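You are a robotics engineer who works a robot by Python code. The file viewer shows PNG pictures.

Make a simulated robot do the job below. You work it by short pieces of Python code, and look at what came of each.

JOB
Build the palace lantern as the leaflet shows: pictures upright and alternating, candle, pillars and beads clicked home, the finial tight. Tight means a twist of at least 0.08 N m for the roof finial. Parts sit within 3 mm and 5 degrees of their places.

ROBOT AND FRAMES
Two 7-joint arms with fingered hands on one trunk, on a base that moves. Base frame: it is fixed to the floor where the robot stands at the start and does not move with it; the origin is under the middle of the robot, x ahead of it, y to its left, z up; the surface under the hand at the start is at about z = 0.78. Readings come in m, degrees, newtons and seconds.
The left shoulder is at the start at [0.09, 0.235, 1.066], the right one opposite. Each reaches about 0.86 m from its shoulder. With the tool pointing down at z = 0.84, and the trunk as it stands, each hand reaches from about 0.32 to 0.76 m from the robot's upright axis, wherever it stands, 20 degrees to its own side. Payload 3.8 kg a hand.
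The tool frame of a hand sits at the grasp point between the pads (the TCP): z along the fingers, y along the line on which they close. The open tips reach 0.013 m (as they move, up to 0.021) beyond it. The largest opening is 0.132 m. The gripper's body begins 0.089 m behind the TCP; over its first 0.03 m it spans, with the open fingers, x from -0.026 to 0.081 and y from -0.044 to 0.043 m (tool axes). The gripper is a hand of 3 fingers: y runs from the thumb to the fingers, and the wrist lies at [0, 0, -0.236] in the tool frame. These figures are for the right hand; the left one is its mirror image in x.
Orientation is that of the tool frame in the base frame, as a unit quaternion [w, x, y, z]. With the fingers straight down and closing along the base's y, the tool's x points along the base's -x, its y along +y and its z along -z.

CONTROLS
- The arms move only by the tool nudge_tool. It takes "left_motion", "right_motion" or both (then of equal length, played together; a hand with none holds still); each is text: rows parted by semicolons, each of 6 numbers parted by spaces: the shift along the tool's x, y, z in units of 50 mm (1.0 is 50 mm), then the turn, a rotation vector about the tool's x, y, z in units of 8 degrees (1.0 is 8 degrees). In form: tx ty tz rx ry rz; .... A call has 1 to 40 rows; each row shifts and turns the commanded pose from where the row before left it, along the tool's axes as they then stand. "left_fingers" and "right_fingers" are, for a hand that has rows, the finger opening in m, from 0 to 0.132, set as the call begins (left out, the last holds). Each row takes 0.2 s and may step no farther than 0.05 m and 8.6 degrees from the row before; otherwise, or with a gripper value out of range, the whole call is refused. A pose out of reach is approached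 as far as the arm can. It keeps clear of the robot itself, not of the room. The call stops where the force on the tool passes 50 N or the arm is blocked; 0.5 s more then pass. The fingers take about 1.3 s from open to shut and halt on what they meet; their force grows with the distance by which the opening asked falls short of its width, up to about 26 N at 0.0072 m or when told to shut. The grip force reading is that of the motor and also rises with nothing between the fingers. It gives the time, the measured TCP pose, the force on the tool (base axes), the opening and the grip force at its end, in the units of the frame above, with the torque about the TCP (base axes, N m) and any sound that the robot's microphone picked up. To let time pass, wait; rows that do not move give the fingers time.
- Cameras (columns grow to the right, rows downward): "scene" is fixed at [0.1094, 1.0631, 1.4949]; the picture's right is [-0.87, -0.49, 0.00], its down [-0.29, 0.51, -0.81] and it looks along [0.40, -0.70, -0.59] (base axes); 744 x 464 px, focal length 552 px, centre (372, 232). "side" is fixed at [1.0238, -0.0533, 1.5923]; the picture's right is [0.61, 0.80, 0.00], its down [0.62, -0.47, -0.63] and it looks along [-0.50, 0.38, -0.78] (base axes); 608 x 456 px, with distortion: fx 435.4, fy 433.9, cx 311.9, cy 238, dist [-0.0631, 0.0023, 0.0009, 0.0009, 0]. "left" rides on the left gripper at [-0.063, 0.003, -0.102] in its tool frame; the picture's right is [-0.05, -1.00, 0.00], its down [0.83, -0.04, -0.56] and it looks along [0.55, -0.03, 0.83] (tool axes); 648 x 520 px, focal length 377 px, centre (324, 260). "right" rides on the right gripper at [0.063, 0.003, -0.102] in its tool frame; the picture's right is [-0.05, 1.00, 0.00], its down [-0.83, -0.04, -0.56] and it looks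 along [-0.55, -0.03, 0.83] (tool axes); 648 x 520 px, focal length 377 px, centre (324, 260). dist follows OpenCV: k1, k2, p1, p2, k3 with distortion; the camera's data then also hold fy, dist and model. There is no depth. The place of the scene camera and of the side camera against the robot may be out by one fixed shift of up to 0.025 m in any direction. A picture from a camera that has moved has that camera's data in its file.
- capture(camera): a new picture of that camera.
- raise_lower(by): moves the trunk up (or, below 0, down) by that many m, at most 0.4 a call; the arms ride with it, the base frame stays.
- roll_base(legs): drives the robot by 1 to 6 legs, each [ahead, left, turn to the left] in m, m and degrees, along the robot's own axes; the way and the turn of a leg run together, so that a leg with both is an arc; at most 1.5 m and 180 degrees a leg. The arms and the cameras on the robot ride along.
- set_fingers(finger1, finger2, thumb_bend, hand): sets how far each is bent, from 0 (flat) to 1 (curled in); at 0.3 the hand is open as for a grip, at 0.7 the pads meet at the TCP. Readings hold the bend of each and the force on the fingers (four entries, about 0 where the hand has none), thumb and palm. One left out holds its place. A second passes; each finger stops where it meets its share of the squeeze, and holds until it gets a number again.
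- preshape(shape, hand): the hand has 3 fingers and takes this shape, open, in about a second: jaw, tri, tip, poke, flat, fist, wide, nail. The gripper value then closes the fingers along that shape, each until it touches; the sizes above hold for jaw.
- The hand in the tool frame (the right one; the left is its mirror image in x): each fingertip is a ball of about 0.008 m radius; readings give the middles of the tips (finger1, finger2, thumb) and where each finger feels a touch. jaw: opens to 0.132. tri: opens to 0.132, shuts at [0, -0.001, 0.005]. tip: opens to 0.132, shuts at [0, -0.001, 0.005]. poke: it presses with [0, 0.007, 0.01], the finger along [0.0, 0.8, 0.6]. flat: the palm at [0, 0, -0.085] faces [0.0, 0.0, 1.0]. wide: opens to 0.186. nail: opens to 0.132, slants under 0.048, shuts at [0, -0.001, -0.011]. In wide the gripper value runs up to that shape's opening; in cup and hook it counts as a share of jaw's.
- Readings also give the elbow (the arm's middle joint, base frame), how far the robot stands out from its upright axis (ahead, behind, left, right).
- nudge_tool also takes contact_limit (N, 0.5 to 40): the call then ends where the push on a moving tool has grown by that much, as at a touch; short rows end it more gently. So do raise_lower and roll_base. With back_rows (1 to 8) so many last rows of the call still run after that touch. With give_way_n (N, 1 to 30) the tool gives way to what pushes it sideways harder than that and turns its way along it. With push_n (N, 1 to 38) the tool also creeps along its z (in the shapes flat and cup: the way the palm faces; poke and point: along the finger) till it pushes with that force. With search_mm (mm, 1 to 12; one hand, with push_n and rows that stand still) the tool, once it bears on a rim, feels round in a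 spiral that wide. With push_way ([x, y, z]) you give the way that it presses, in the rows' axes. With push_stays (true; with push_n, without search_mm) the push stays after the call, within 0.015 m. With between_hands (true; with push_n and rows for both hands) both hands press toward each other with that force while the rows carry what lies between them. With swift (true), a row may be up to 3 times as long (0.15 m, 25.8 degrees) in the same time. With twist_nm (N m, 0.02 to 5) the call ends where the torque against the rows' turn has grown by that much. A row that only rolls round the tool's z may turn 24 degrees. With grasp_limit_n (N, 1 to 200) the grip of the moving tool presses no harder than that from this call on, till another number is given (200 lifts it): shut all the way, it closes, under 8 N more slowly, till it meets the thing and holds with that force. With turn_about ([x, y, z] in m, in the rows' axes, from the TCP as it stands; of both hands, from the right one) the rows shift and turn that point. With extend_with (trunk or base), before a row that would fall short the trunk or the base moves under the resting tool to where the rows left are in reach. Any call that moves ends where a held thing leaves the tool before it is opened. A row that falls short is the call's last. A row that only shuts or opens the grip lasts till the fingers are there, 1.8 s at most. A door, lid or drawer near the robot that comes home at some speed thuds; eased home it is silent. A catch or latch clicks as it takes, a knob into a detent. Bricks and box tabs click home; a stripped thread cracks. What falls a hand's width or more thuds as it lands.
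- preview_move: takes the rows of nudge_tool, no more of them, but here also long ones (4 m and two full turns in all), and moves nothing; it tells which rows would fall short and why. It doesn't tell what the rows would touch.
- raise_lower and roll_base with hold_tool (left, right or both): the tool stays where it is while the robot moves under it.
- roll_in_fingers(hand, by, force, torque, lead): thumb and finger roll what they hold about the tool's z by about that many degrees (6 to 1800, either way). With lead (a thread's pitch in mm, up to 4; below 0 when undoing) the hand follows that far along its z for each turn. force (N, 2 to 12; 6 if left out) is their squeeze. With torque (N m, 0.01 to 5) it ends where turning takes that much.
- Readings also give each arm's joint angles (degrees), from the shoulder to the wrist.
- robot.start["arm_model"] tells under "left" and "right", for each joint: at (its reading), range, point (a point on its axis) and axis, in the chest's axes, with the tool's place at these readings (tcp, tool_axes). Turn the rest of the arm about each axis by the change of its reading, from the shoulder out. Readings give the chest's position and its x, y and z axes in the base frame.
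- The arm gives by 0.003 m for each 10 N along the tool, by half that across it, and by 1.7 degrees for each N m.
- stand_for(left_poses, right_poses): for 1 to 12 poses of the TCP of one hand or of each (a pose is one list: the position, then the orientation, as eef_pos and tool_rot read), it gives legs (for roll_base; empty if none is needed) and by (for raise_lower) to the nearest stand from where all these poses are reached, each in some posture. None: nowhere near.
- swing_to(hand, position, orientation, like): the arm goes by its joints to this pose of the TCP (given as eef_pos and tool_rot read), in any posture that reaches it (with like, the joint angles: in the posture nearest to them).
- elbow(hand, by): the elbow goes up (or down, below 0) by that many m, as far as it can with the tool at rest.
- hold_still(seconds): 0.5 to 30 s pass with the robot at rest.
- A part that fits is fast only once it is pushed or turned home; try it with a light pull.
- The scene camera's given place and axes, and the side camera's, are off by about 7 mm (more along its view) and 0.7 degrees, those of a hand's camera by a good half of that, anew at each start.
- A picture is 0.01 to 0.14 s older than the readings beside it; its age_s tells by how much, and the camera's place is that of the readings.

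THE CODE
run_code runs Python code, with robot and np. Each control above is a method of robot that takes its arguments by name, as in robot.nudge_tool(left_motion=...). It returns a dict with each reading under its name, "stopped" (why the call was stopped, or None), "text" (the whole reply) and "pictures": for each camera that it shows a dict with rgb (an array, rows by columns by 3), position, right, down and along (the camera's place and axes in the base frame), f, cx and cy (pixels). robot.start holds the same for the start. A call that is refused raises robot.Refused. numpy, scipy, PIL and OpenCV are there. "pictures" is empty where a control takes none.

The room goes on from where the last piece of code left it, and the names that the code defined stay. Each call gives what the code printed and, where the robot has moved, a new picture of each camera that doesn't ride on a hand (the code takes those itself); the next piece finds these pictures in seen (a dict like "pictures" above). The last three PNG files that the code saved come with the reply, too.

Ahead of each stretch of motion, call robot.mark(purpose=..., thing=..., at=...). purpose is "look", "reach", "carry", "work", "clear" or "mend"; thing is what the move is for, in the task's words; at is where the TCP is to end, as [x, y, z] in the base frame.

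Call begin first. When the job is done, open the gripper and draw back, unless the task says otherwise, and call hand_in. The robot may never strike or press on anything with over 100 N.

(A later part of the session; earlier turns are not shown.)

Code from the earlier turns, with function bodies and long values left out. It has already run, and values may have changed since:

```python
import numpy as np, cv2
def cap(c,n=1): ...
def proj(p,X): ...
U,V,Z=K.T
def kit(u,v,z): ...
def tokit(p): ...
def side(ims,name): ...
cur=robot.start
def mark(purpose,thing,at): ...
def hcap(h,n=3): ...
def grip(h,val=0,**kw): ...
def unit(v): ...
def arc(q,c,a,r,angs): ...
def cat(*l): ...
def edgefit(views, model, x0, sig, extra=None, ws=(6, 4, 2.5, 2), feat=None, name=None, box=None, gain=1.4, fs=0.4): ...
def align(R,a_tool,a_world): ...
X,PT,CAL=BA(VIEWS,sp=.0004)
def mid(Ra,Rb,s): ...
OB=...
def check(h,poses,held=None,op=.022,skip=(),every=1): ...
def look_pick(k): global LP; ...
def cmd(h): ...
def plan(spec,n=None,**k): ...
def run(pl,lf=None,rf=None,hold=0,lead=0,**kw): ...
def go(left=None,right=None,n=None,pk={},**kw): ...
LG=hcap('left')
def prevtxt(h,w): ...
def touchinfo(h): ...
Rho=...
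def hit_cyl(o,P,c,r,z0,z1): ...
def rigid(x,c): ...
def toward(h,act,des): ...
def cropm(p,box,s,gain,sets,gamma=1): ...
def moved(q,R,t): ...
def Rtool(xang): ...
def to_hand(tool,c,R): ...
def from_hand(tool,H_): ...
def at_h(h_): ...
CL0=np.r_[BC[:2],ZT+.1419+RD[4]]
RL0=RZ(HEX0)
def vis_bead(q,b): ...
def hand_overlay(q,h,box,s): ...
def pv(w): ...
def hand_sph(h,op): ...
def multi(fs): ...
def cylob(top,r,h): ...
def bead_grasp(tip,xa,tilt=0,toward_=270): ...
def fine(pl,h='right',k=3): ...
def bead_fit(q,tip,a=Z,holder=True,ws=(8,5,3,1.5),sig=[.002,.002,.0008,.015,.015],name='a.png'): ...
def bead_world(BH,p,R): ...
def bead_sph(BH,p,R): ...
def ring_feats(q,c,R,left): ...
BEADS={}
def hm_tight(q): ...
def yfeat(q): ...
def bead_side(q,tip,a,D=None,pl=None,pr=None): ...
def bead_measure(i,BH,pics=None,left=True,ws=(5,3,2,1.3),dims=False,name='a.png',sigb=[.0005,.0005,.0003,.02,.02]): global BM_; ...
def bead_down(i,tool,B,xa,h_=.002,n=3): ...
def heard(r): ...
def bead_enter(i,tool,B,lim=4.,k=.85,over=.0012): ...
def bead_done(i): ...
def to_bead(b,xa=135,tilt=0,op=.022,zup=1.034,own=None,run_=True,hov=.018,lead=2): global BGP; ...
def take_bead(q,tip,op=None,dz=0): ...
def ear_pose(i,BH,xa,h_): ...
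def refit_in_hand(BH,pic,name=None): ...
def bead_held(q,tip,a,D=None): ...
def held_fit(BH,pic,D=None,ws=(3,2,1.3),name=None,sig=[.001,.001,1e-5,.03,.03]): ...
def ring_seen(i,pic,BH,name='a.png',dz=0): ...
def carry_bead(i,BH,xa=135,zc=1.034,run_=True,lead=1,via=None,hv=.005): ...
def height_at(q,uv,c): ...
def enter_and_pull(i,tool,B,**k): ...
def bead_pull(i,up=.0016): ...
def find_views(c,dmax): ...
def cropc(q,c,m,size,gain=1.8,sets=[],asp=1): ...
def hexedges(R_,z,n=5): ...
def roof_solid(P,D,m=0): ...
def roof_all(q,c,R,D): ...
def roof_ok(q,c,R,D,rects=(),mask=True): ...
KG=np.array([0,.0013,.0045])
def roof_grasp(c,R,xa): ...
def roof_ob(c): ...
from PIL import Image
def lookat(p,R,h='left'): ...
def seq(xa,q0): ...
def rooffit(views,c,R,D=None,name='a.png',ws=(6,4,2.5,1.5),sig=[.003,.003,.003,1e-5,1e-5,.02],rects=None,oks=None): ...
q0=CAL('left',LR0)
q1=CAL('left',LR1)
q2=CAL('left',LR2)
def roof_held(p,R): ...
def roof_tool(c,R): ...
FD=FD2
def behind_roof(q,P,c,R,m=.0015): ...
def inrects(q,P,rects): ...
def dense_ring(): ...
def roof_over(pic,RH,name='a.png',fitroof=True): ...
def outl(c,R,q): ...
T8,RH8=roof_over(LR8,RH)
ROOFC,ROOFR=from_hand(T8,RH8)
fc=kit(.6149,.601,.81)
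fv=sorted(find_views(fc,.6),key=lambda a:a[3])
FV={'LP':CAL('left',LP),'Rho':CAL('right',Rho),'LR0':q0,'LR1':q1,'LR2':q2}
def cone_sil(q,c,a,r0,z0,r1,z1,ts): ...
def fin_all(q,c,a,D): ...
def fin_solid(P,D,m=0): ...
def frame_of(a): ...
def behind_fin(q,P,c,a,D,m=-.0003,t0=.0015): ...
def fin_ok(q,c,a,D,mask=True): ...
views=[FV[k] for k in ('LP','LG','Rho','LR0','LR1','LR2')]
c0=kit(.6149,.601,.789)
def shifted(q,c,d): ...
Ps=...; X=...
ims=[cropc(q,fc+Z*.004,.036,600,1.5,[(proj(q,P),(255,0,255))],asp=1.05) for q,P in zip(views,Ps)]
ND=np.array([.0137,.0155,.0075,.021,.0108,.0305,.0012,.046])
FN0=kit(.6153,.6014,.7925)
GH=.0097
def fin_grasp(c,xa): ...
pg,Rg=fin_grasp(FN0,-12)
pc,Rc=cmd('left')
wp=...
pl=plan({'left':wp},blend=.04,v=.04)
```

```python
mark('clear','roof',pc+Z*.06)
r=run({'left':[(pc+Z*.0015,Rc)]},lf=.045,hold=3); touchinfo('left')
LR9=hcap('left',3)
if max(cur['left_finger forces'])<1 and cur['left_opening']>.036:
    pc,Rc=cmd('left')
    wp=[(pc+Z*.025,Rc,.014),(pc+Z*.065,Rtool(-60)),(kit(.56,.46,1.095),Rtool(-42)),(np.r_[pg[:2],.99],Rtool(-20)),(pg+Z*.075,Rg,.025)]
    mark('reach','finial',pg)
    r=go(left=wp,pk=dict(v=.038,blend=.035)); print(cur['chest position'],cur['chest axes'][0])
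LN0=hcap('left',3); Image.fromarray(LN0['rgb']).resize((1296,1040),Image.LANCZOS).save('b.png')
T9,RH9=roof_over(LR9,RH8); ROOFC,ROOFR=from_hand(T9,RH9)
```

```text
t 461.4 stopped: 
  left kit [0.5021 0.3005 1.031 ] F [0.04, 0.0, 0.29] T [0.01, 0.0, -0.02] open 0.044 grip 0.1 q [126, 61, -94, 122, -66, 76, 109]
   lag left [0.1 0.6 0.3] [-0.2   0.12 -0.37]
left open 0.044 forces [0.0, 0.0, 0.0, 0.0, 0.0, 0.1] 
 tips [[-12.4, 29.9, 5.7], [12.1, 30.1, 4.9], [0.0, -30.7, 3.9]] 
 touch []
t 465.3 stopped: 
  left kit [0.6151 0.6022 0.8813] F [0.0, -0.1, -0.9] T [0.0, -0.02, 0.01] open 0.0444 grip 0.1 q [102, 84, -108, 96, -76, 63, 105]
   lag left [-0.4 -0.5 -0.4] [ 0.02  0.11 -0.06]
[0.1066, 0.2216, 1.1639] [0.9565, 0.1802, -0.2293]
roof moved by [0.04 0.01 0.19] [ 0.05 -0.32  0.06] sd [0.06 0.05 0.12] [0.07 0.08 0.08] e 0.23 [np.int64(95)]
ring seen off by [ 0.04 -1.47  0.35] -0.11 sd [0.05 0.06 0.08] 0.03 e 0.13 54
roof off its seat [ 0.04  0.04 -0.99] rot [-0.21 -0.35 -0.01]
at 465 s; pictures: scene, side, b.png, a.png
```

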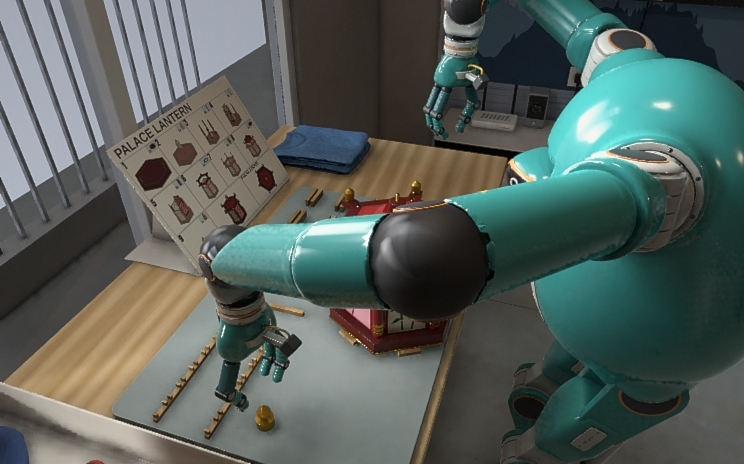

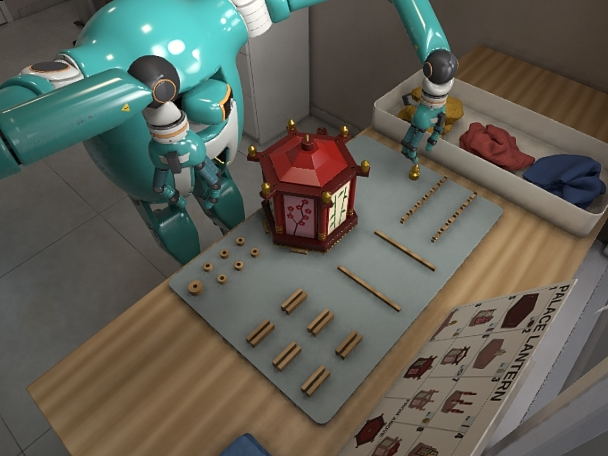

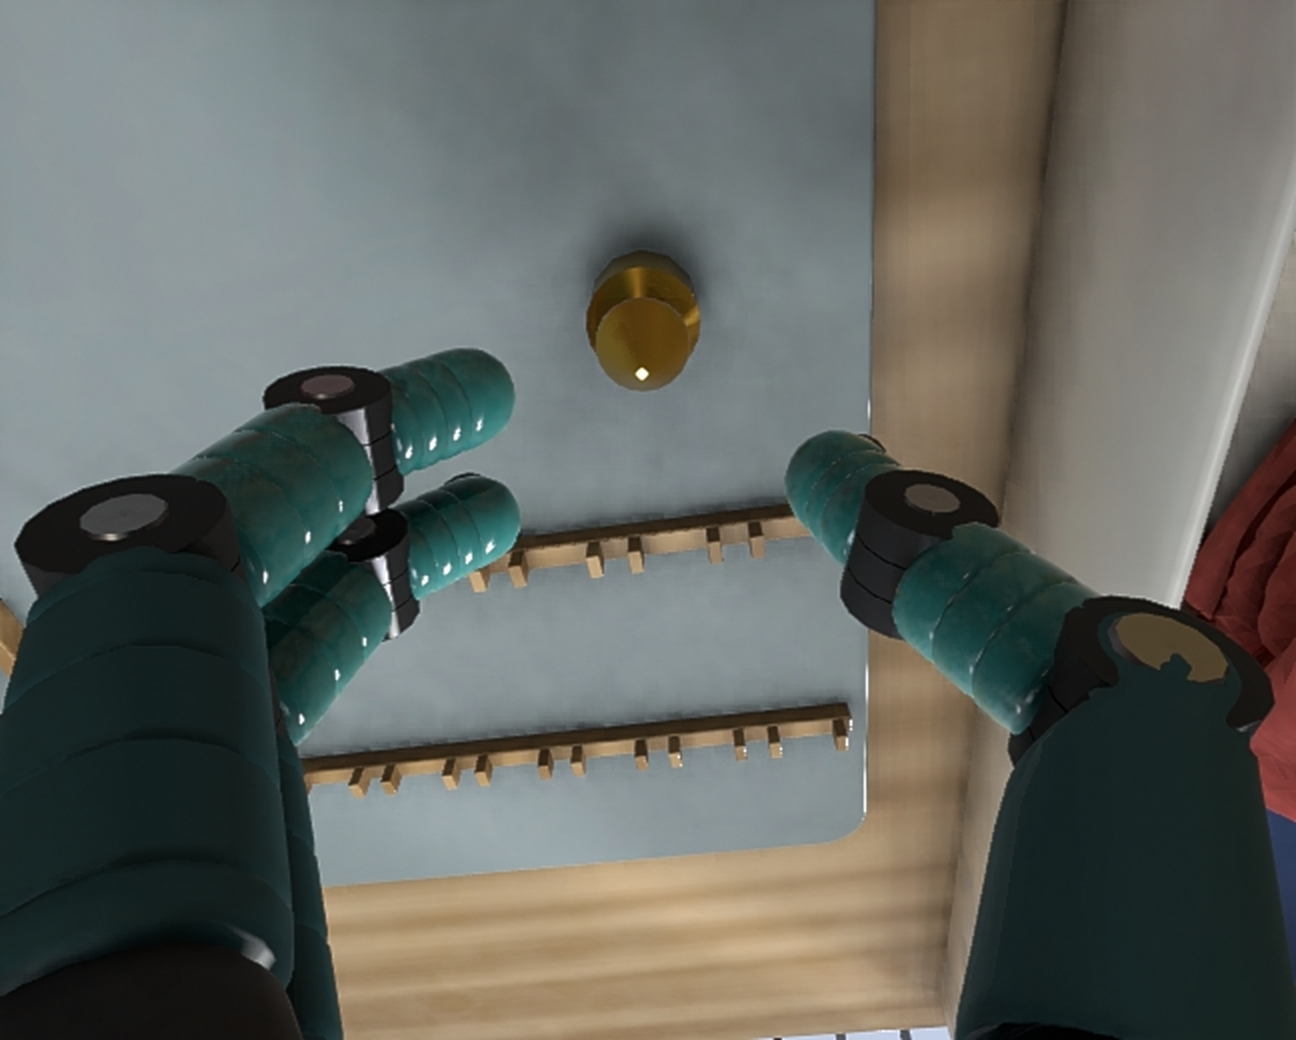

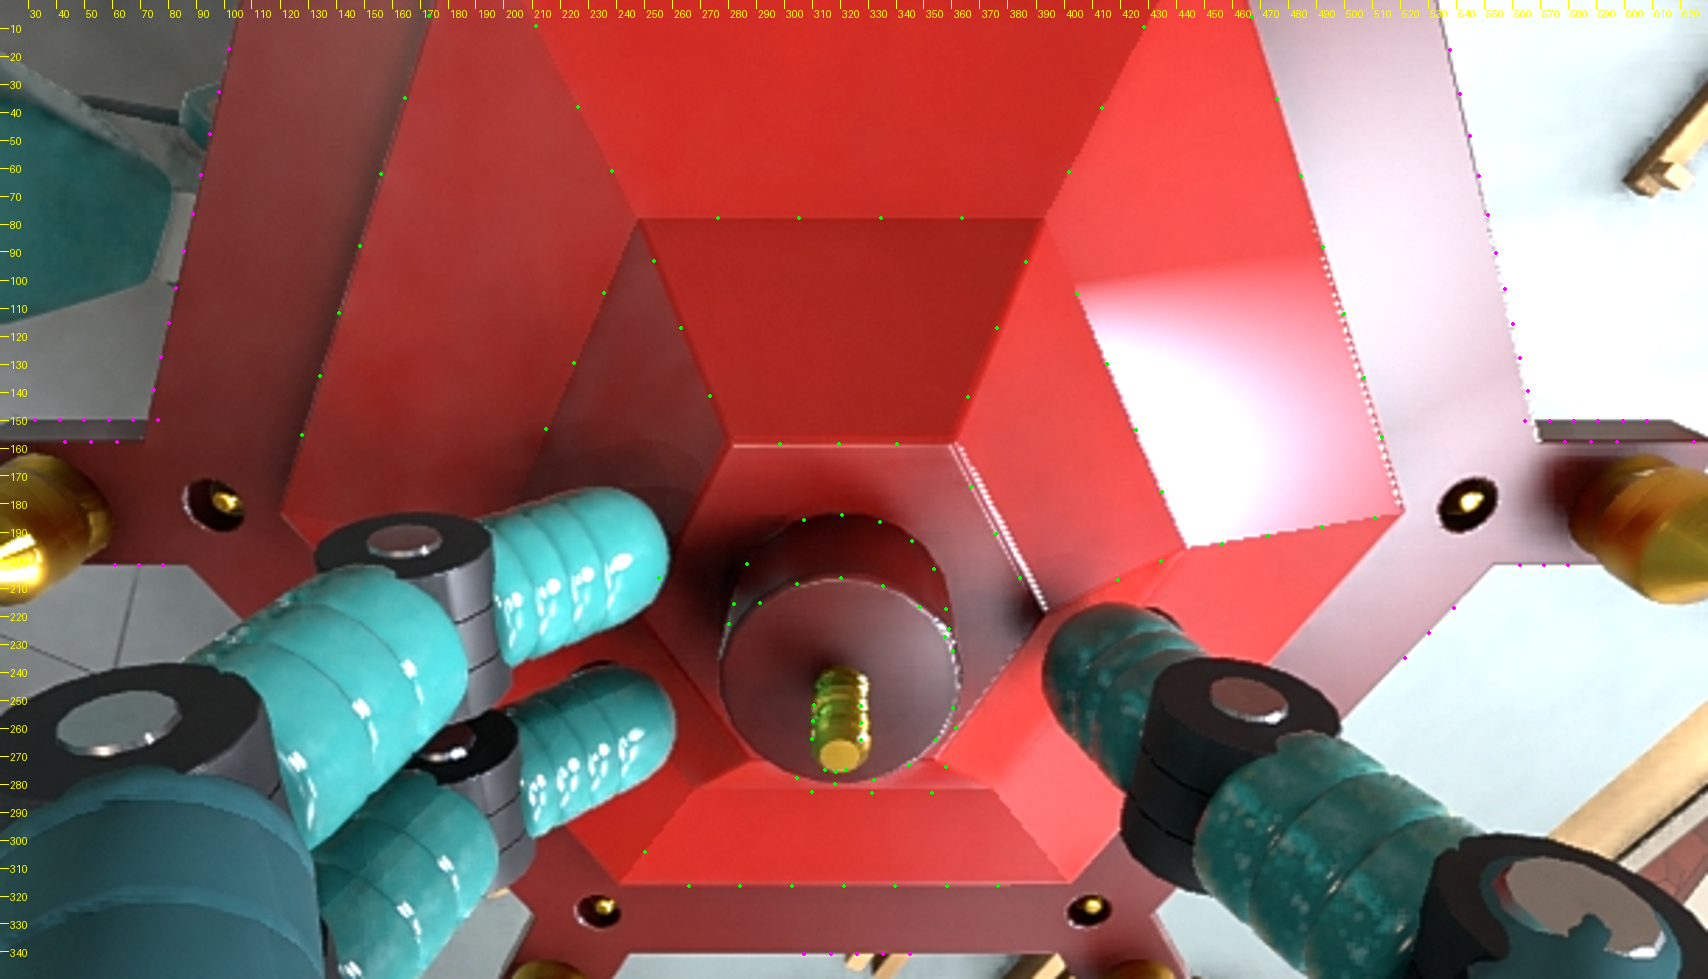

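```python
def finfit(q,c,a,name='a.png',ws=(6,4,2.5,1.5),sig=[.003,.003,.002,1e-5,1e-5],rects=()):
    ok=fin_ok(q,c,a,ND)&~inrects(q,fin_all(q,c,a,ND)[0],rects)
    def un(x): return c+x[:3],unit(a+np.r_[x[3:5],0])
    def model(x,i,q_): P,T=fin_all(q_,*un(x),ND); return P[ok],T[ok]
    x,sd_,e=edgefit([q],model,np.zeros(5),sig,ws=ws,name=name,gain=1.6); c2,a2=un(x)
    print('finial moved by',(tokit(x[:3])*1e3).round(2),'lean',np.degrees(tokit(a2))[:2].round(2),'sd',(sd_[:3]*1e3).round(2),np.degrees(sd_[3:]).round(2),'e',round(e,2),ok.sum()); return c2,a2
qn=CAL('left',LN0); FN1,_=finfit(qn,FN0,Z); print(tokit(FN1))
```

```text
finial moved by [-1.2  -0.47 -0.89] lean [-0. -0.] sd [0.23 0.06 0.78] [0. 0.] e 0.25 70
[0.6141 0.6009 0.7916]
at 465 s; pictures: a.png
```

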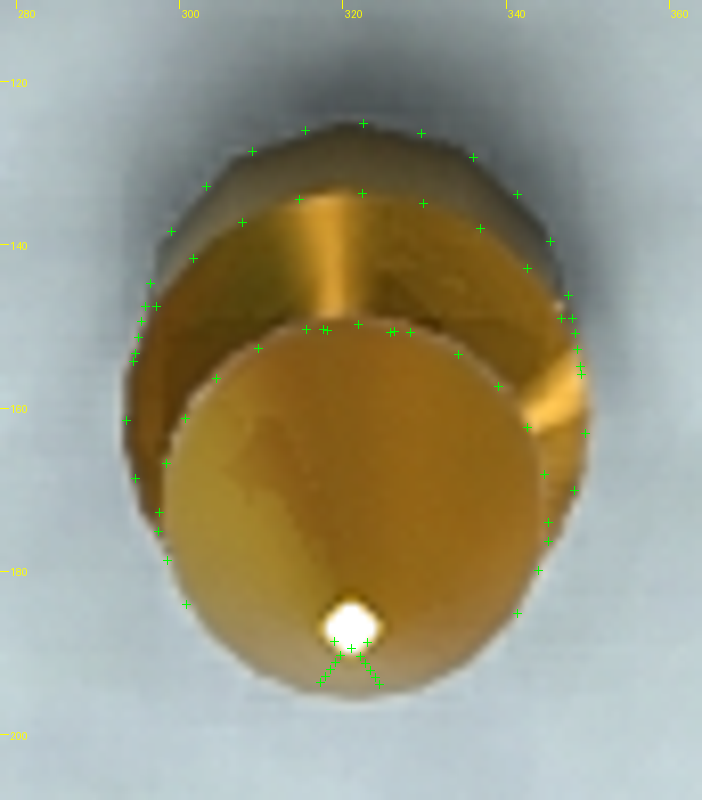

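```python
pg,Rg=fin_grasp(FN1,-12); pgc,_=toward('left',qn['tool'],(pg,Rg)); pgc=(pg+pgc)/2
mark('reach','finial',pg)
pc,Rc=cmd('left')
r=go(left=[(np.r_[pgc[:2],pg[2]+.047],Rg)],pk=dict(v=.012),lf=.05)
r=go(left=[(pgc+Z*.006,Rg)],pk=dict(v=.012),contact_limit=3); touchinfo('left')
LN1=hcap('left',3); qn1=CAL('left',LN1); FN2,_=finfit(qn1,FN1,Z); print(tokit(FN2),(to_hand(qn1['tool'],FN2+Z*GH,np.eye(3))[0]*1e3).round(2))
```

```text
t 466.6 stopped: 
  left kit [0.6149 0.602  0.8535] F [0.7, 0.2, -0.6] T [0.0, 0.0, 0.02] open 0.0496 grip 0.0 q [99, 82, -109, 95, -78, 60, 106]
   lag left [ 0.3 -0.4  0.7] [ 0.02  0.11 -0.06]
t 468.8 stopped: 
  left kit [0.6153 0.6029 0.8124] F [0.4, 0.5, -0.2] T [-0.01, 0.0, 0.01] open 0.0496 grip 0.1 q [96, 79, -111, 92, -78, 54, 106]
   lag left [0.7 0.5 0.4] [ 0.02  0.11 -0.06]
left open 0.0496 forces [0.0, 0.1, 0.1, 0.1, 0.1, 0.0] 
 tips [[-11.7, 32.5, 6.0], [12.6, 33.1, 4.8], [-0.2, -34.7, 3.7]] 
 touch []
finial moved by [ 1.63  0.98 -0.3 ] lean [-0. -0.] sd [0.14 0.05 0.24] [0. 0.] e 0.24 70
[0.6157 0.6019 0.7913] [ 0.67  0.86 11.39]
at 469 s; pictures: scene, side, a.png
```

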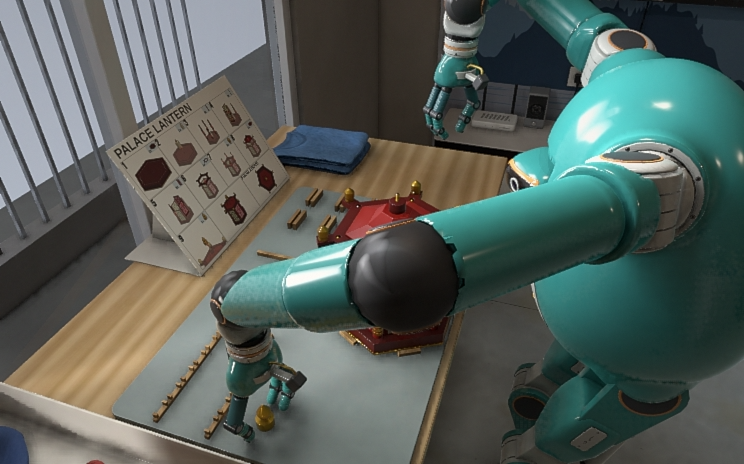

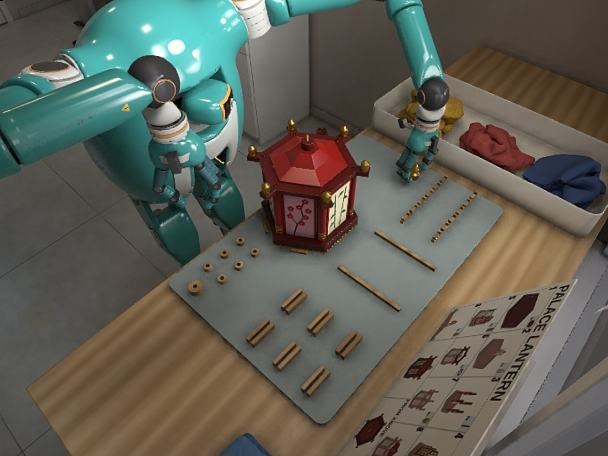

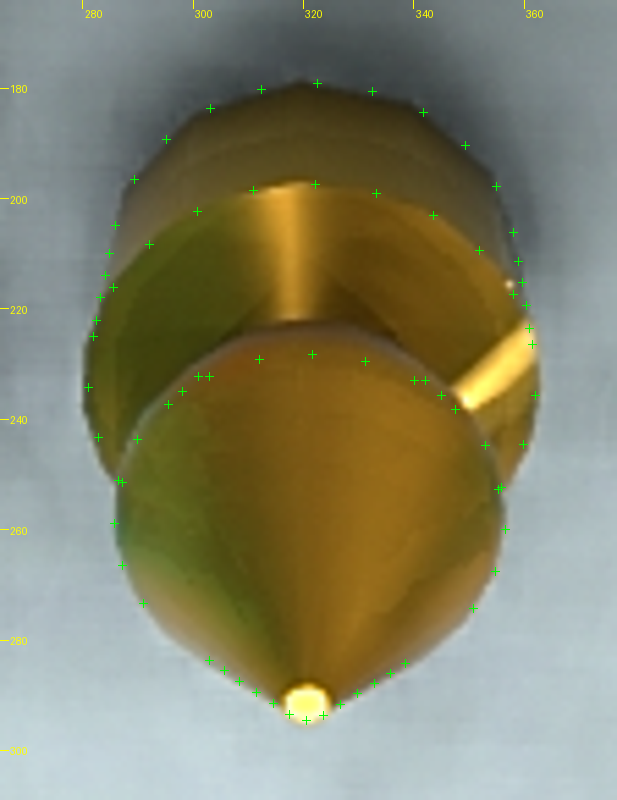

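```python
GH=.0101
pg,Rg=fin_grasp(FN2,-12); pgc,_=toward('left',qn1['tool'],(pg,Rg))
mark('reach','finial',pg)
r=run({'left':[(cmd('left')[0]*(1-s)+pgc*s,Rg) for s in (.55,1)]},contact_limit=3)
LN2=hcap('left',3)
if r['stopped'] is None:
    r=grip('left',0,grasp_limit_n=20); touchinfo('left')
LN3=hcap('left',3); qn2,qn3=CAL('left',LN2),CAL('left',LN3)
side([cropm(q,(230,160,410,350),5,1.6,[]) for q in (qn2,qn3)],'a.png')
```

```text
t 469.5 stopped: 
  left kit [0.6148 0.6037 0.8059] F [-0.8, -0.6, 1.9] T [-0.05, 0.02, -0.02] open 0.0496 grip 0.0 q [95, 78, -111, 92, -78, 54, 106]
   lag left [-0.5  1.   0.4] [ 0.02  0.11 -0.06]
t 471.2 stopped: 
  left kit [0.6148 0.6037 0.8059] F [-0.1, -0.34, 1.29] T [-0.05, 0.0, -0.01] open 0.0191 grip 14.4 q [95, 78, -111, 92, -78, 54, 106]
left open 0.0191 forces [4.1, 1.8, 0.0, 0.0, 4.3, 0.1] 
 tips [[-12.3, 18.1, 5.8], [12.6, 16.3, 4.9], [0.2, -19.0, 4.3]] 
 touch [[-10.2, 13.2, 9.5], [8.0, 10.4, 4.3], [-2.3, -11.7, 4.4]]
at 471 s; pictures: scene, side, a.png
```

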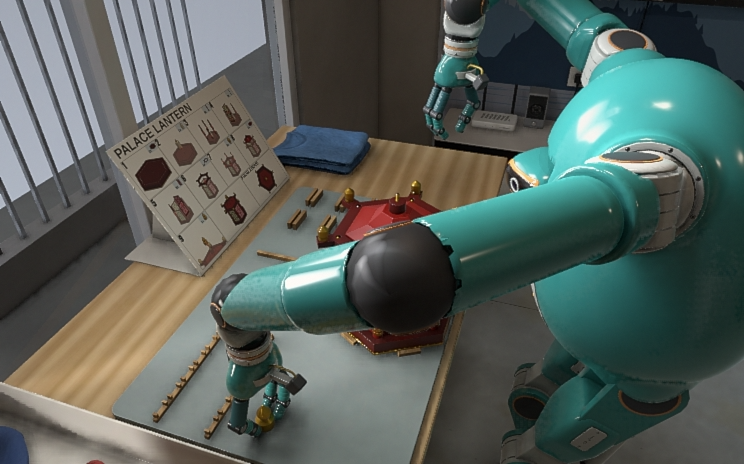

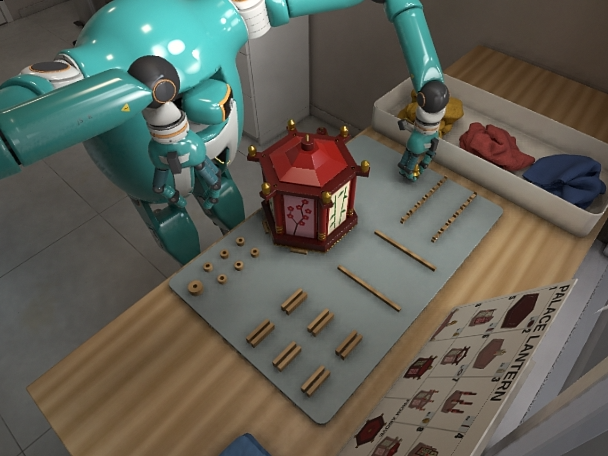

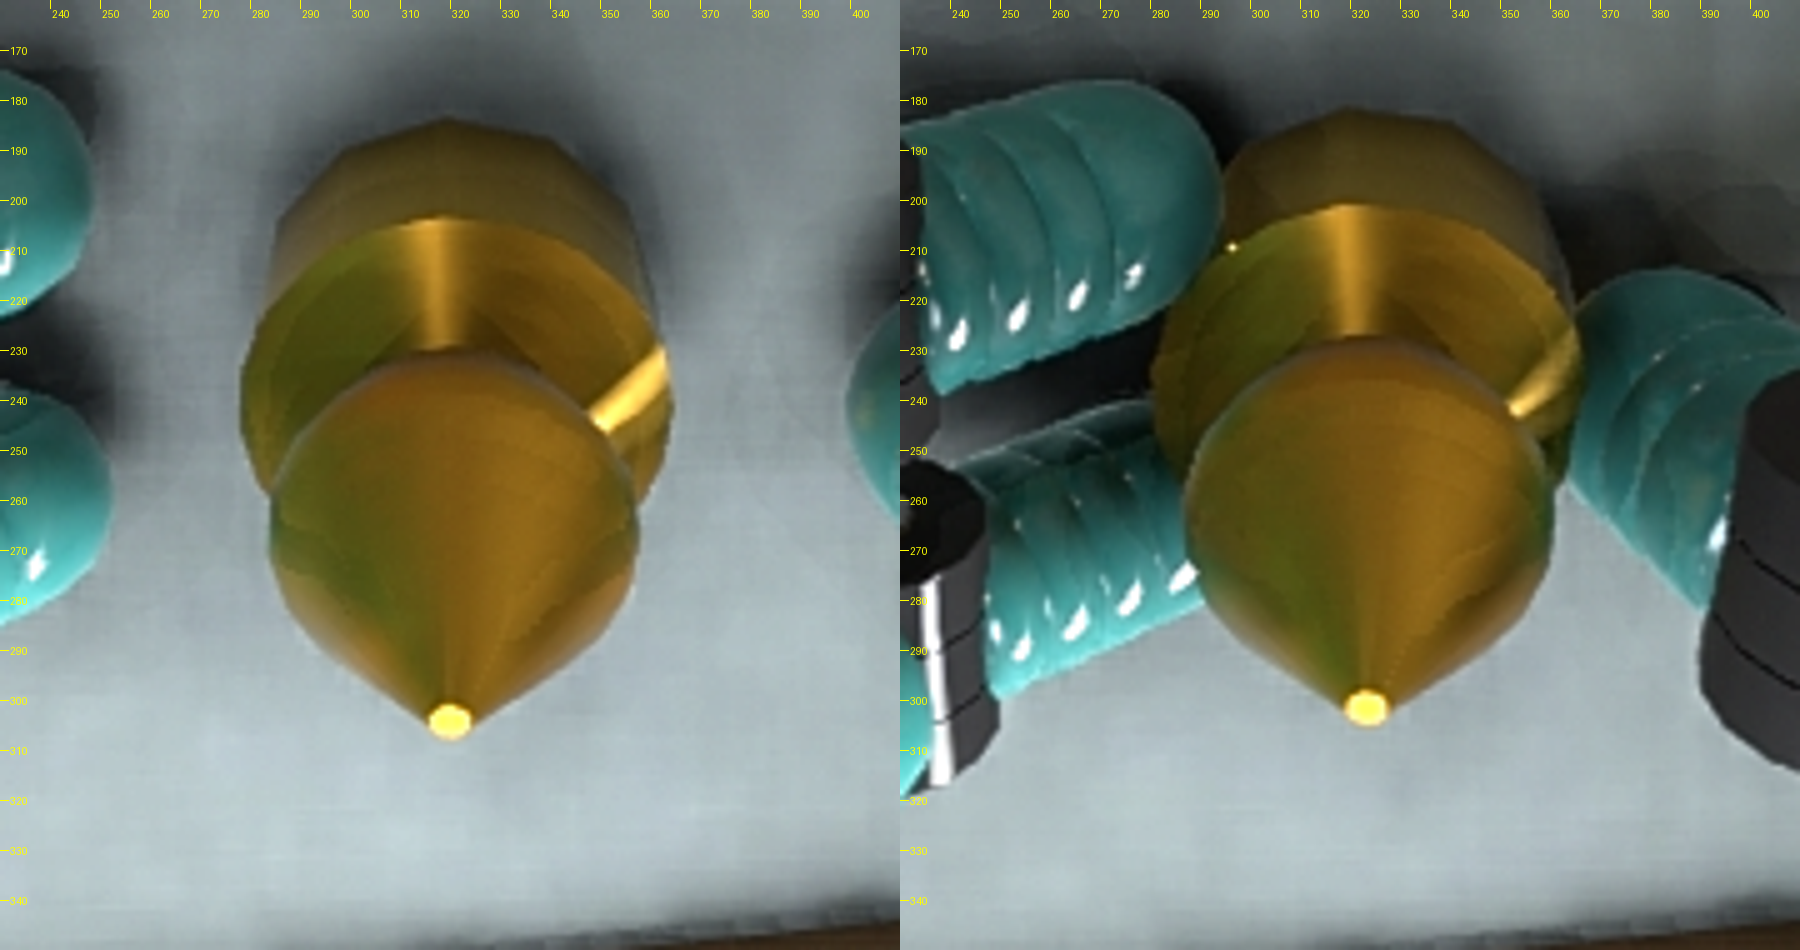

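```python
def fin_all(q,c,a,D):
    return cat(arc(q,c,a,D[8],np.arange(-60,61,7.5)),cone_sil(q,c,a,D[8],0,D[0],D[1],[.4,.6,.8]),arc(q,c+a*D[1],a,D[0],np.arange(-110,111,10)),
        arc(q,c+a*D[10],a,D[9],np.arange(-50,51,10)),arc(q,c+a*D[5],a,D[4],[-115,-100,-85,85,100,115]),cone_sil(q,c,a,D[4],D[5],D[6],D[7],[.25,.4,.55,.7,.85]),arc(q,c+a*D[7],a,D[6],np.arange(0,360,45)))
ND=np.array([.0139,.0155,.0075,.021,.0108,.0305,.0012,.046,.0137,.0104,.0275])
views=[qn1,qn2,FV['LP'],FV['LR2']]; cs=[FN2,FN2,FN2,FN2]; X=np.zeros(11+12)
idx=[0,1,4,5,6,7,8,9,10]
for it,ws in enumerate([(6,4,3),(3,2,1.5),(2,1.5)]):
    OKs=[fin_ok(q,cs[i]+X[11+3*i:14+3*i],Z,ND+X[:11],mask=False) for i,q in enumerate(views)]
    for i in (2,3): OKs[i][46:57]=False
    def model(x,i,q):
        x=x+X; P,T=fin_all(q,cs[i]+x[11+3*i:14+3*i],Z,ND+x[:11]); return P[OKs[i]],T[OKs[i]]
    x,sd_,e=edgefit(views,model,np.zeros(len(X)),[.0005,.001,1e-6,1e-6,.0005,.001,.0002,.001,.0005,.0005,.0005]+[.002,.002,.0008]*4,ws=ws,name=None)
    Ps=[model(x,i,q)[0] for i,q in enumerate(views)]; X=X+x
    print(((ND+X[:11])*1e3).round(2),(X[11:]*1e3).round(1),e)
side([cropc(q,FN2+Z*.022,.028,480,1.5,[(proj(q,P),(255,0,255))],asp=1.15) for q,P in zip(views,Ps)],'a.png')
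```

```text
[13.9  15.79  7.5  21.   10.59 31.06  0.98 46.02 13.71  9.32 23.93] [ 0.1 -0.   0.1 -1.2  0.6 -0.4 -3.1 -2.   0.5  0.3  0.   0.1] 0.17905336342806596
[13.9  15.84  7.5  21.   10.58 31.16  0.99 46.13 13.68  9.19 23.74] [ 0.1  0.  -0.  -1.2  0.6 -0.5 -2.9 -1.9  0.6  0.3  0.   0. ] 0.13167090697530554
[13.91 15.84  7.5  21.   10.59 31.16  1.   46.12 13.7   9.16 23.64] [ 0.1  0.  -0.  -1.1  0.6 -0.5 -2.9 -1.9  0.6  0.3  0.   0. ] 0.13263607446091585
at 471 s; pictures: a.png
```

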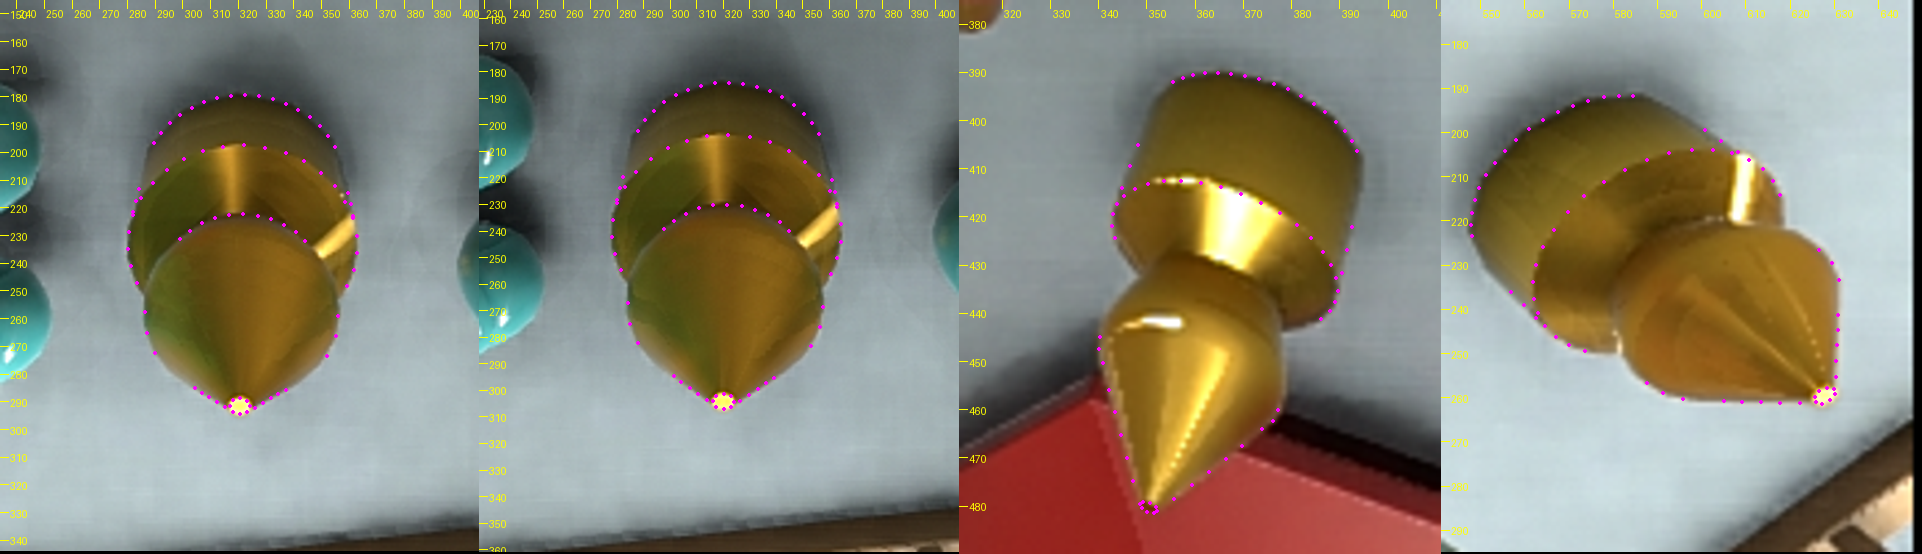

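```python
ND=ND+X[:11]
FN3,a3=finfit(qn3,FN2+X[14:17],Z,name=None,sig=[.002,.002,.0003,.02,.02],ws=(5,3,2,1.5))
NH=(qn3['tool'][1].T@(FN3-qn3['tool'][0]),qn3['tool'][1].T@a3); print('finial in hand',(NH[0]*1e3).round(2),np.degrees(NH[1]).round(2))
ROOFC=np.r_[ROOFC[:2],CL0[2]-.001]; ROOFR=RL0.copy(); STUD=ROOFC+Z*FD[9]; KNOB=ROOFC+Z*FD[7]
Rh=Rtool(-12); ph=STUD+Z*.014-Rh@NH[0]; pc,Rc=cmd('left')
wp=[(pc+Z*.025,Rc,.012),(kit(.605,.585,1.0),Rc),(kit(.565,.47,1.115),Rc),(np.r_[ph[:2],1.115],Rh),(ph,Rh,.014)]
pl=plan({'left':wp},blend=.035,v=.038); check('left',pl['left'],op=.02,skip=('finial',),every=2)
mark('carry','finial',KNOB+Z*.004-Rh@NH[0])
r=run(pl); touchinfo('left'); print(cur['chest position'],cur['chest axes'][0])
LN4=hcap('left',3); SC9=cap('scene',3); SD9=cap('side',3); Image.fromarray(LN4['rgb']).resize((1296,1040),Image.LANCZOS).save('b.png')
```

```text
finial moved by [-0.66  0.98  0.13] lean [-0.29  0.03] sd [0.12 0.1  0.29] [0.26 0.17] e 0.13 67
finial in hand [-0.72  0.12 15.  ] [ -0.41   0.03 -57.29]
0 [0.615 0.603 0.812] [  95.   79. -111.   92.  -78.   54.  105.] e0 el1.22 (9, 'table') (168, 'tray') 
2 [0.614 0.601 0.85 ] [  99.   82. -110.   95.  -77.   59.  106.] e0 el1.24 (47, 'table') (179, 'bead1') 
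4 [0.61  0.593 0.924] [ 107.   87. -107.   99.  -75.   68.  107.] e0 el1.26 (97, 'tray') (211, 'bead1') 
6 [0.604 0.58  0.997] [ 115.   89. -104.  101.  -72.   78.  108.] e0 el1.28 (128, 'bead1') (230, 'bead2') 
8 [0.587 0.533 1.052] [ 122.   89. -101.  105.  -69.   85.  116.] e0 el1.30 (105, 'bead1') (231, 'bead2') 
10 [0.569 0.48  1.102] [128.  85. -98. 108. -64.  90. 125.] e0 el1.32 (104, 'bead1') (233, 'bead2') 
12 [0.544 0.414 1.115] [132.  79. -96. 113. -60.  89. 136.] e0 el1.34 (105, 'bead1') (234, 'bead2') 
14 [0.517 0.343 1.115] [135.  70. -94. 116. -57.  85. 148.] e0 el1.36 (58, 'roof') (235, 'bead2') 
16 [0.502 0.301 1.103] [136.  64. -95. 118. -56.  80. 154.] e0 el1.37 (45, 'roof') (236, 'bead2') 
18 [0.502 0.301 1.079] [137.  63. -99. 120. -58.  76. 154.] e0 el1.37 (23, 'roof') (230, 'roof') 
19 [0.502 0.301 1.077] [ 137.   63. -101.  120.  -58.   75.  154.] e0 el1.38 (21, 'roof') (227, 'roof') 
t 475.6 stopped: 
  left kit [0.5001 0.3028 1.0772] F [0.8, 0.6, -0.9] T [0.02, -0.01, 0.01] open 0.018 grip 15.9 q [133, 63, -95, 120, -60, 78, 156]
   lag left [-1.5  1.3  0.6] [ 0.16  0.2  -0.06]
left open 0.018 forces [9.1, 6.5, 0.0, 0.1, 14.4, 0.0] 
 tips [[-12.3, 18.1, 5.8], [12.6, 16.3, 4.9], [0.5, -17.1, 4.3]] 
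 touch [[-8.7, 13.8, 4.8], [8.9, 11.1, 5.0], [-0.8, -10.4, 3.7]]
[0.1069, 0.2221, 1.164] [0.9573, 0.1803, -0.2258]
at 476 s; pictures: scene, side, b.png
```

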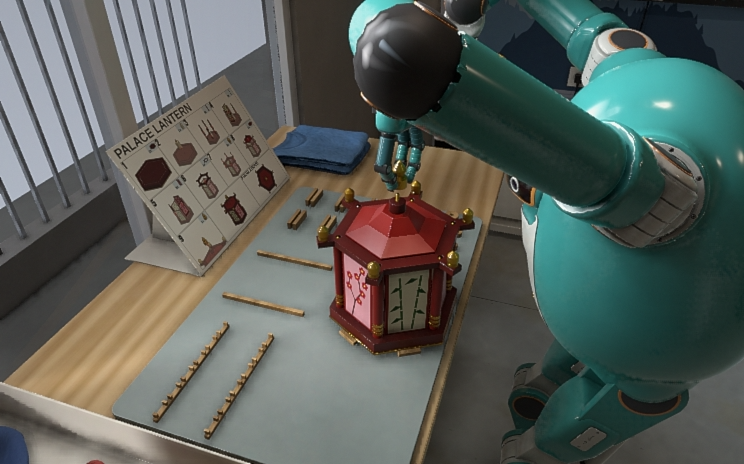

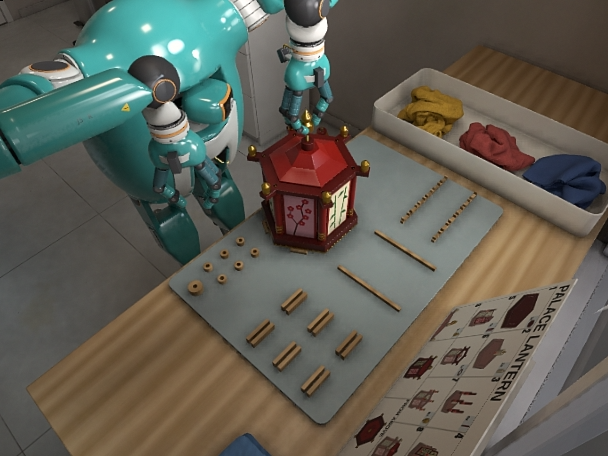

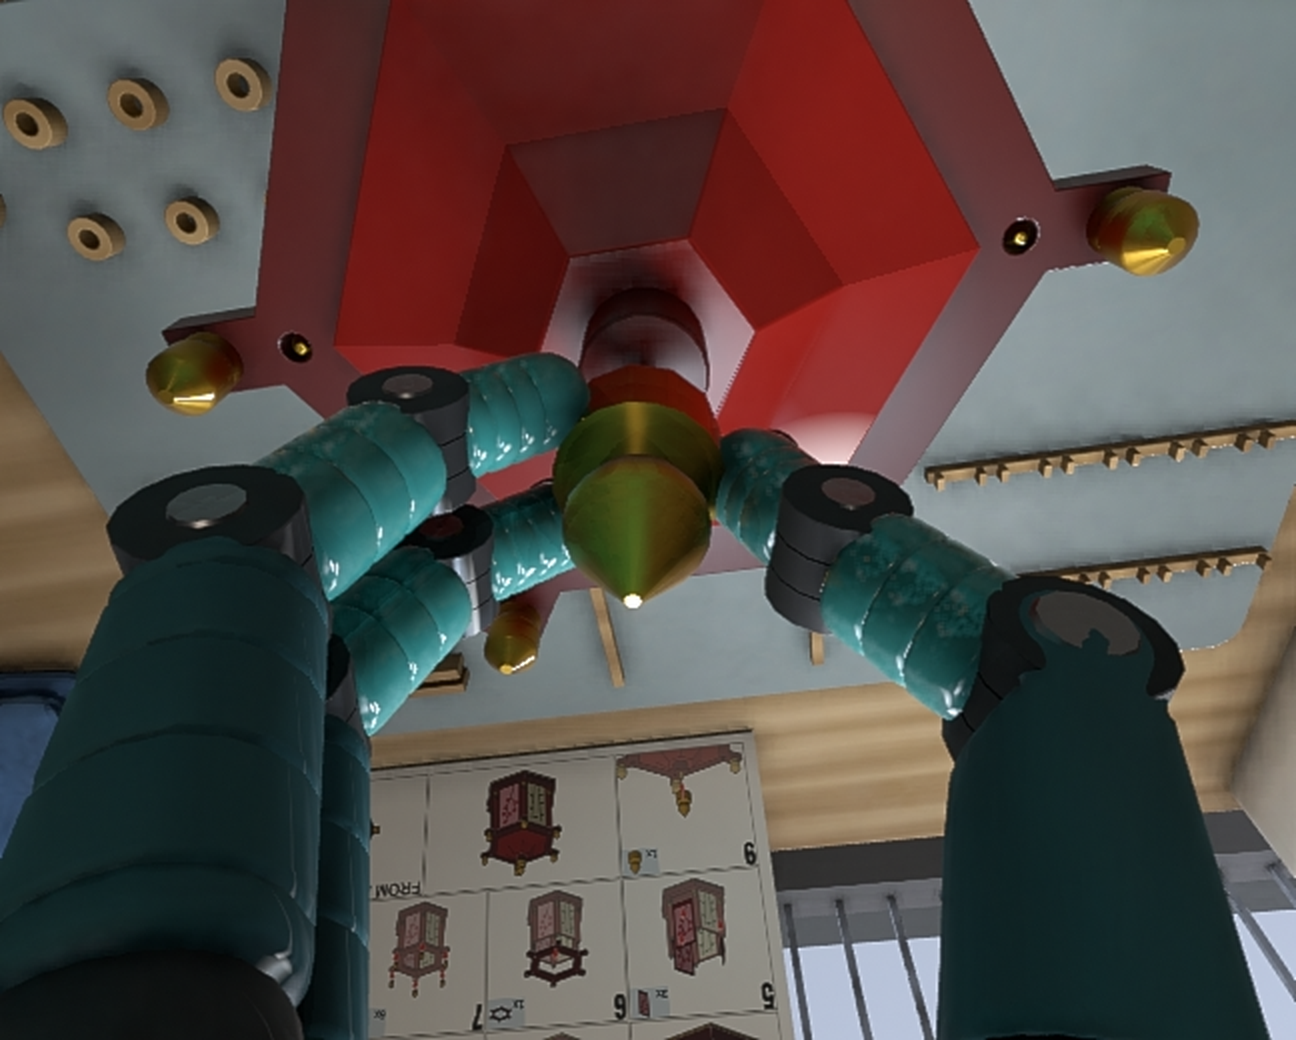

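```python
FREC=[(0,200,250,520),(170,172,298,520),(355,210,460,520),(400,240,648,520)]
def fin_over(pic,NH,name='a.png',zsig=.0004,rects=FREC,frects=()):
    q=CAL('left',pic); pt,Rt=q['tool']; c,a=pt+Rt@NH[0],Rt@NH[1]
    c,a=finfit(q,c,a,name=None,sig=[.002,.002,zsig,.03,.03],ws=(6,4,2.5,1.5),rects=frects); NHn=(Rt.T@(c-pt),Rt.T@a)
    okf=fin_ok(q,c,a,ND)&~inrects(q,fin_all(q,c,a,ND)[0],frects); Pf=fin_all(q,c,a,ND)[0][okf]
    P,T=roof_all(q,ROOFC,ROOFR,FD); k=roof_ok(q,ROOFC,ROOFR,FD,rects,mask=False)&~behind_fin(q,P,c,a,ND,.0012,0); k[42:84]=False; k[126:156]=False; P,T=P[k],T[k]
    Pl,Tl,kind,Nn=dense_ring(); P2=CL0+Pl@RL0.T; T2=Tl@RL0.T; uv=proj(q,P2); w=q['position']-P2; w/=np.linalg.norm(w,axis=1)[:,None]
    k2=((kind==0)|((w*(Nn@RL0.T)).sum(1)>.2))&(uv[:,0]>5)&(uv[:,0]<642)&(uv[:,1]>5)&(uv[:,1]<514)&~behind_roof(q,P2,ROOFC,ROOFR)&~inrects(q,P2,rects)&~behind_fin(q,P2,c,a,ND,.0012,0)
    for j,t_ in BEADS.items(): k2&=~hit_cyl(q['position'],P2,t_,.0112,t_[2]-.0245,t_[2]-.003)
    P2,T2=P2[k2],T2[k2]
    def mk(P,T):
        def m0(x,n,q_): Rr,t=rigid(np.r_[x[:3],0,0,x[3]],ROOFC); return P@Rr.T+t,T@Rr.T
        return m0
    x,sd_,e=edgefit([q],mk(P,T),np.zeros(4),[.003,.003,.0015,.02],ws=(7,4,2.5,1.5)); qq=moved(q,*rigid(np.r_[x[:3],0,0,x[3]],ROOFC))
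    x2,sd2,e2=edgefit([q],mk(P2,T2),np.r_[x[:3],0],[.003,.003,.0015,.01],ws=(5,4,2.5,1.5)); q2_=moved(q,*rigid(np.r_[x2[:3],0,0,x2[3]],ROOFC))
    print('roof seen off by',(tokit(x[:3])*1e3).round(2),np.degrees(x[3]).round(2),'e',round(e,2),len(P),'| ring',(tokit(x2[:3])*1e3).round(2),np.degrees(x2[3]).round(2),'e',round(e2,2),len(P2))
    pt,Rt=qq['tool']; c2,a2=pt+Rt@NHn[0],Rt@NHn[1]
    print('finial in hand',(NHn[0]*1e3).round(2),np.degrees(NHn[1])[:2].round(2),'| bottom from knob top',(tokit(c2-KNOB)*1e3).round(2),'lean',np.degrees(tokit(a2))[:2].round(2))
    if name: side([cropm(q,(60,0,610,350),2.1,1.6,[(proj(qq,P),(0,255,0)),(proj(q2_,P2),(255,0,255))]),cropm(q,(255,130,385,320),3.9,1.9,[(proj(qq,P),(0,255,0)),(proj(q,Pf),(0,255,255))])],name)
    return qq['tool'],NHn
TN4,NH4=fin_over(LN4,NH)
```

```text
finial moved by [ 0.12 -1.25  0.11] lean [-1.24 -0.67] sd [0.12 0.09 0.3 ] [0.26 0.17] e 0.22 70
roof seen off by [-0.94  0.36  0.46] -0.08 e 0.14 80 | ring [-1.34 -0.02  0.82] -0.03 e 0.13 61
finial in hand [-0.34  1.31 14.88] [-1.3  0.8] | bottom from knob top [-0.44 -0.23 28.01] lean [-1.24 -0.67]
at 476 s; pictures: a.png
```

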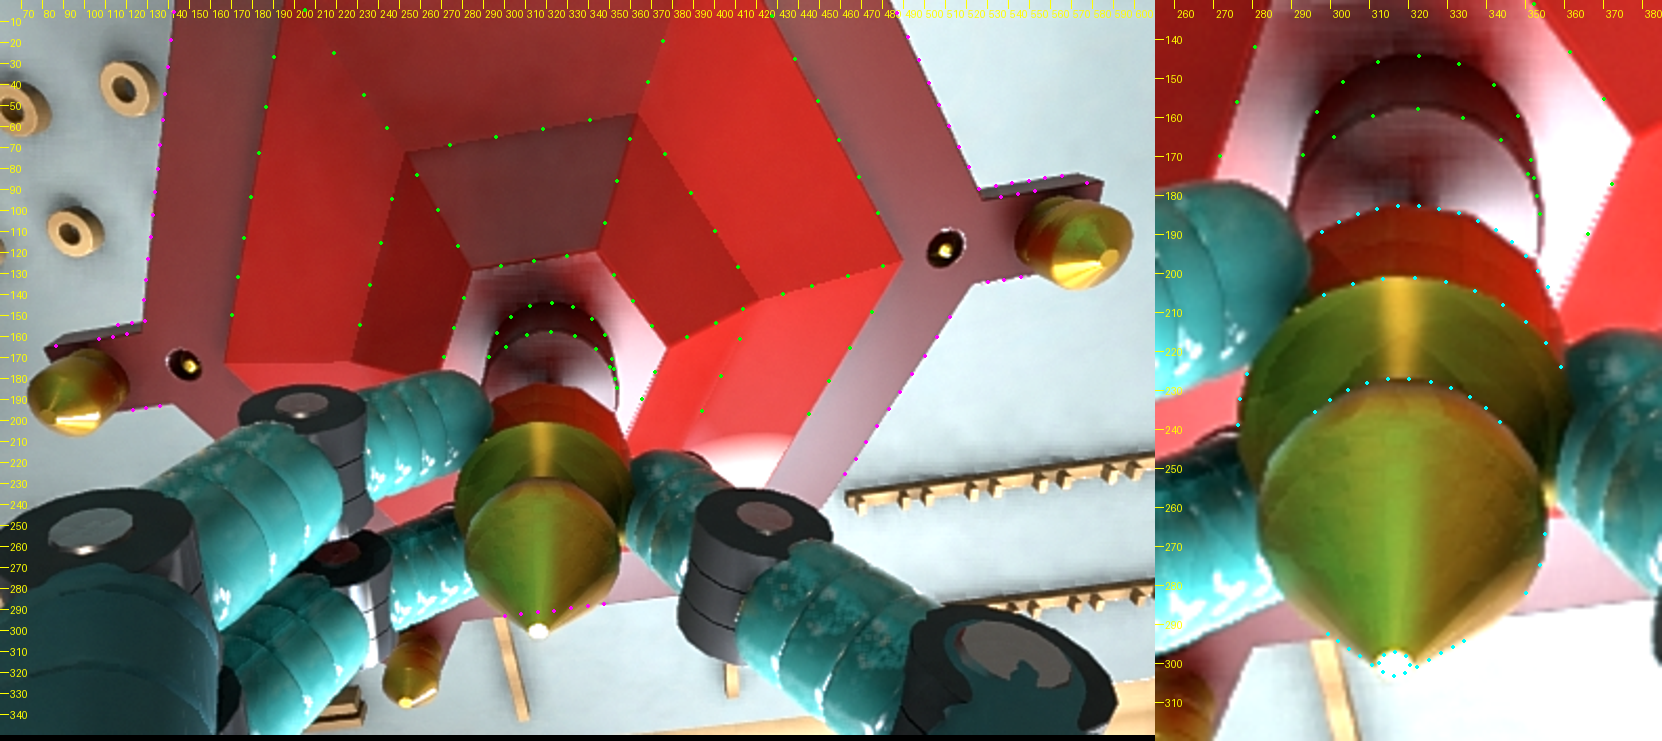

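```python
NH=NH4
def fin_tool(c,xa,NH): Rt=align(Rtool(xa),NH[1],Z); return c-Rt@NH[0],Rt
des=fin_tool(STUD+Z*.003,-12,NH); print(np.degrees(tokit(des[1]@NH[1])))
p1,R1=toward('left',TN4,des); pc,Rc=cmd('left')
mark('carry','finial',fin_tool(KNOB+Z*.004,-12,NH)[0])
r=run({'left':[(pc+(p1-pc)*np.r_[s1,s1,s2],mid(Rc,R1,s1)) for s1,s2 in ((.5,.3),(1,.65),(1,.9),(1,1))]},contact_limit=3)
LN5=hcap('left',3); TN5,NH5=fin_over(LN5,NH)
```

```text
[ 0.     -0.     57.2958]
t 476.7 stopped: 
  left kit [0.503  0.3033 1.0658] F [0.7, 0.0, -1.5] T [0.02, 0.01, -0.02] open 0.018 grip 15.8 q [131, 63, -95, 120, -60, 77, 155]
   lag left [0.7 1.5 0.5] [-0.16 -0.14  0.07]
finial moved by [-0.02 -0.07 -0.62] lean [0.25 0.34] sd [0.14 0.12 0.47] [0.37 0.22] e 0.23 59
roof seen off by [1.05 0.89 0.28] -0.0 e 0.13 77 | ring [0.77 0.43 0.67] 0.08 e 0.12 53
finial in hand [-0.33  1.38 15.51] [-0.73  0.66] | bottom from knob top [ 0.28 -0.54 16.21] lean [0.25 0.34]
at 477 s; pictures: scene, side, a.png
```

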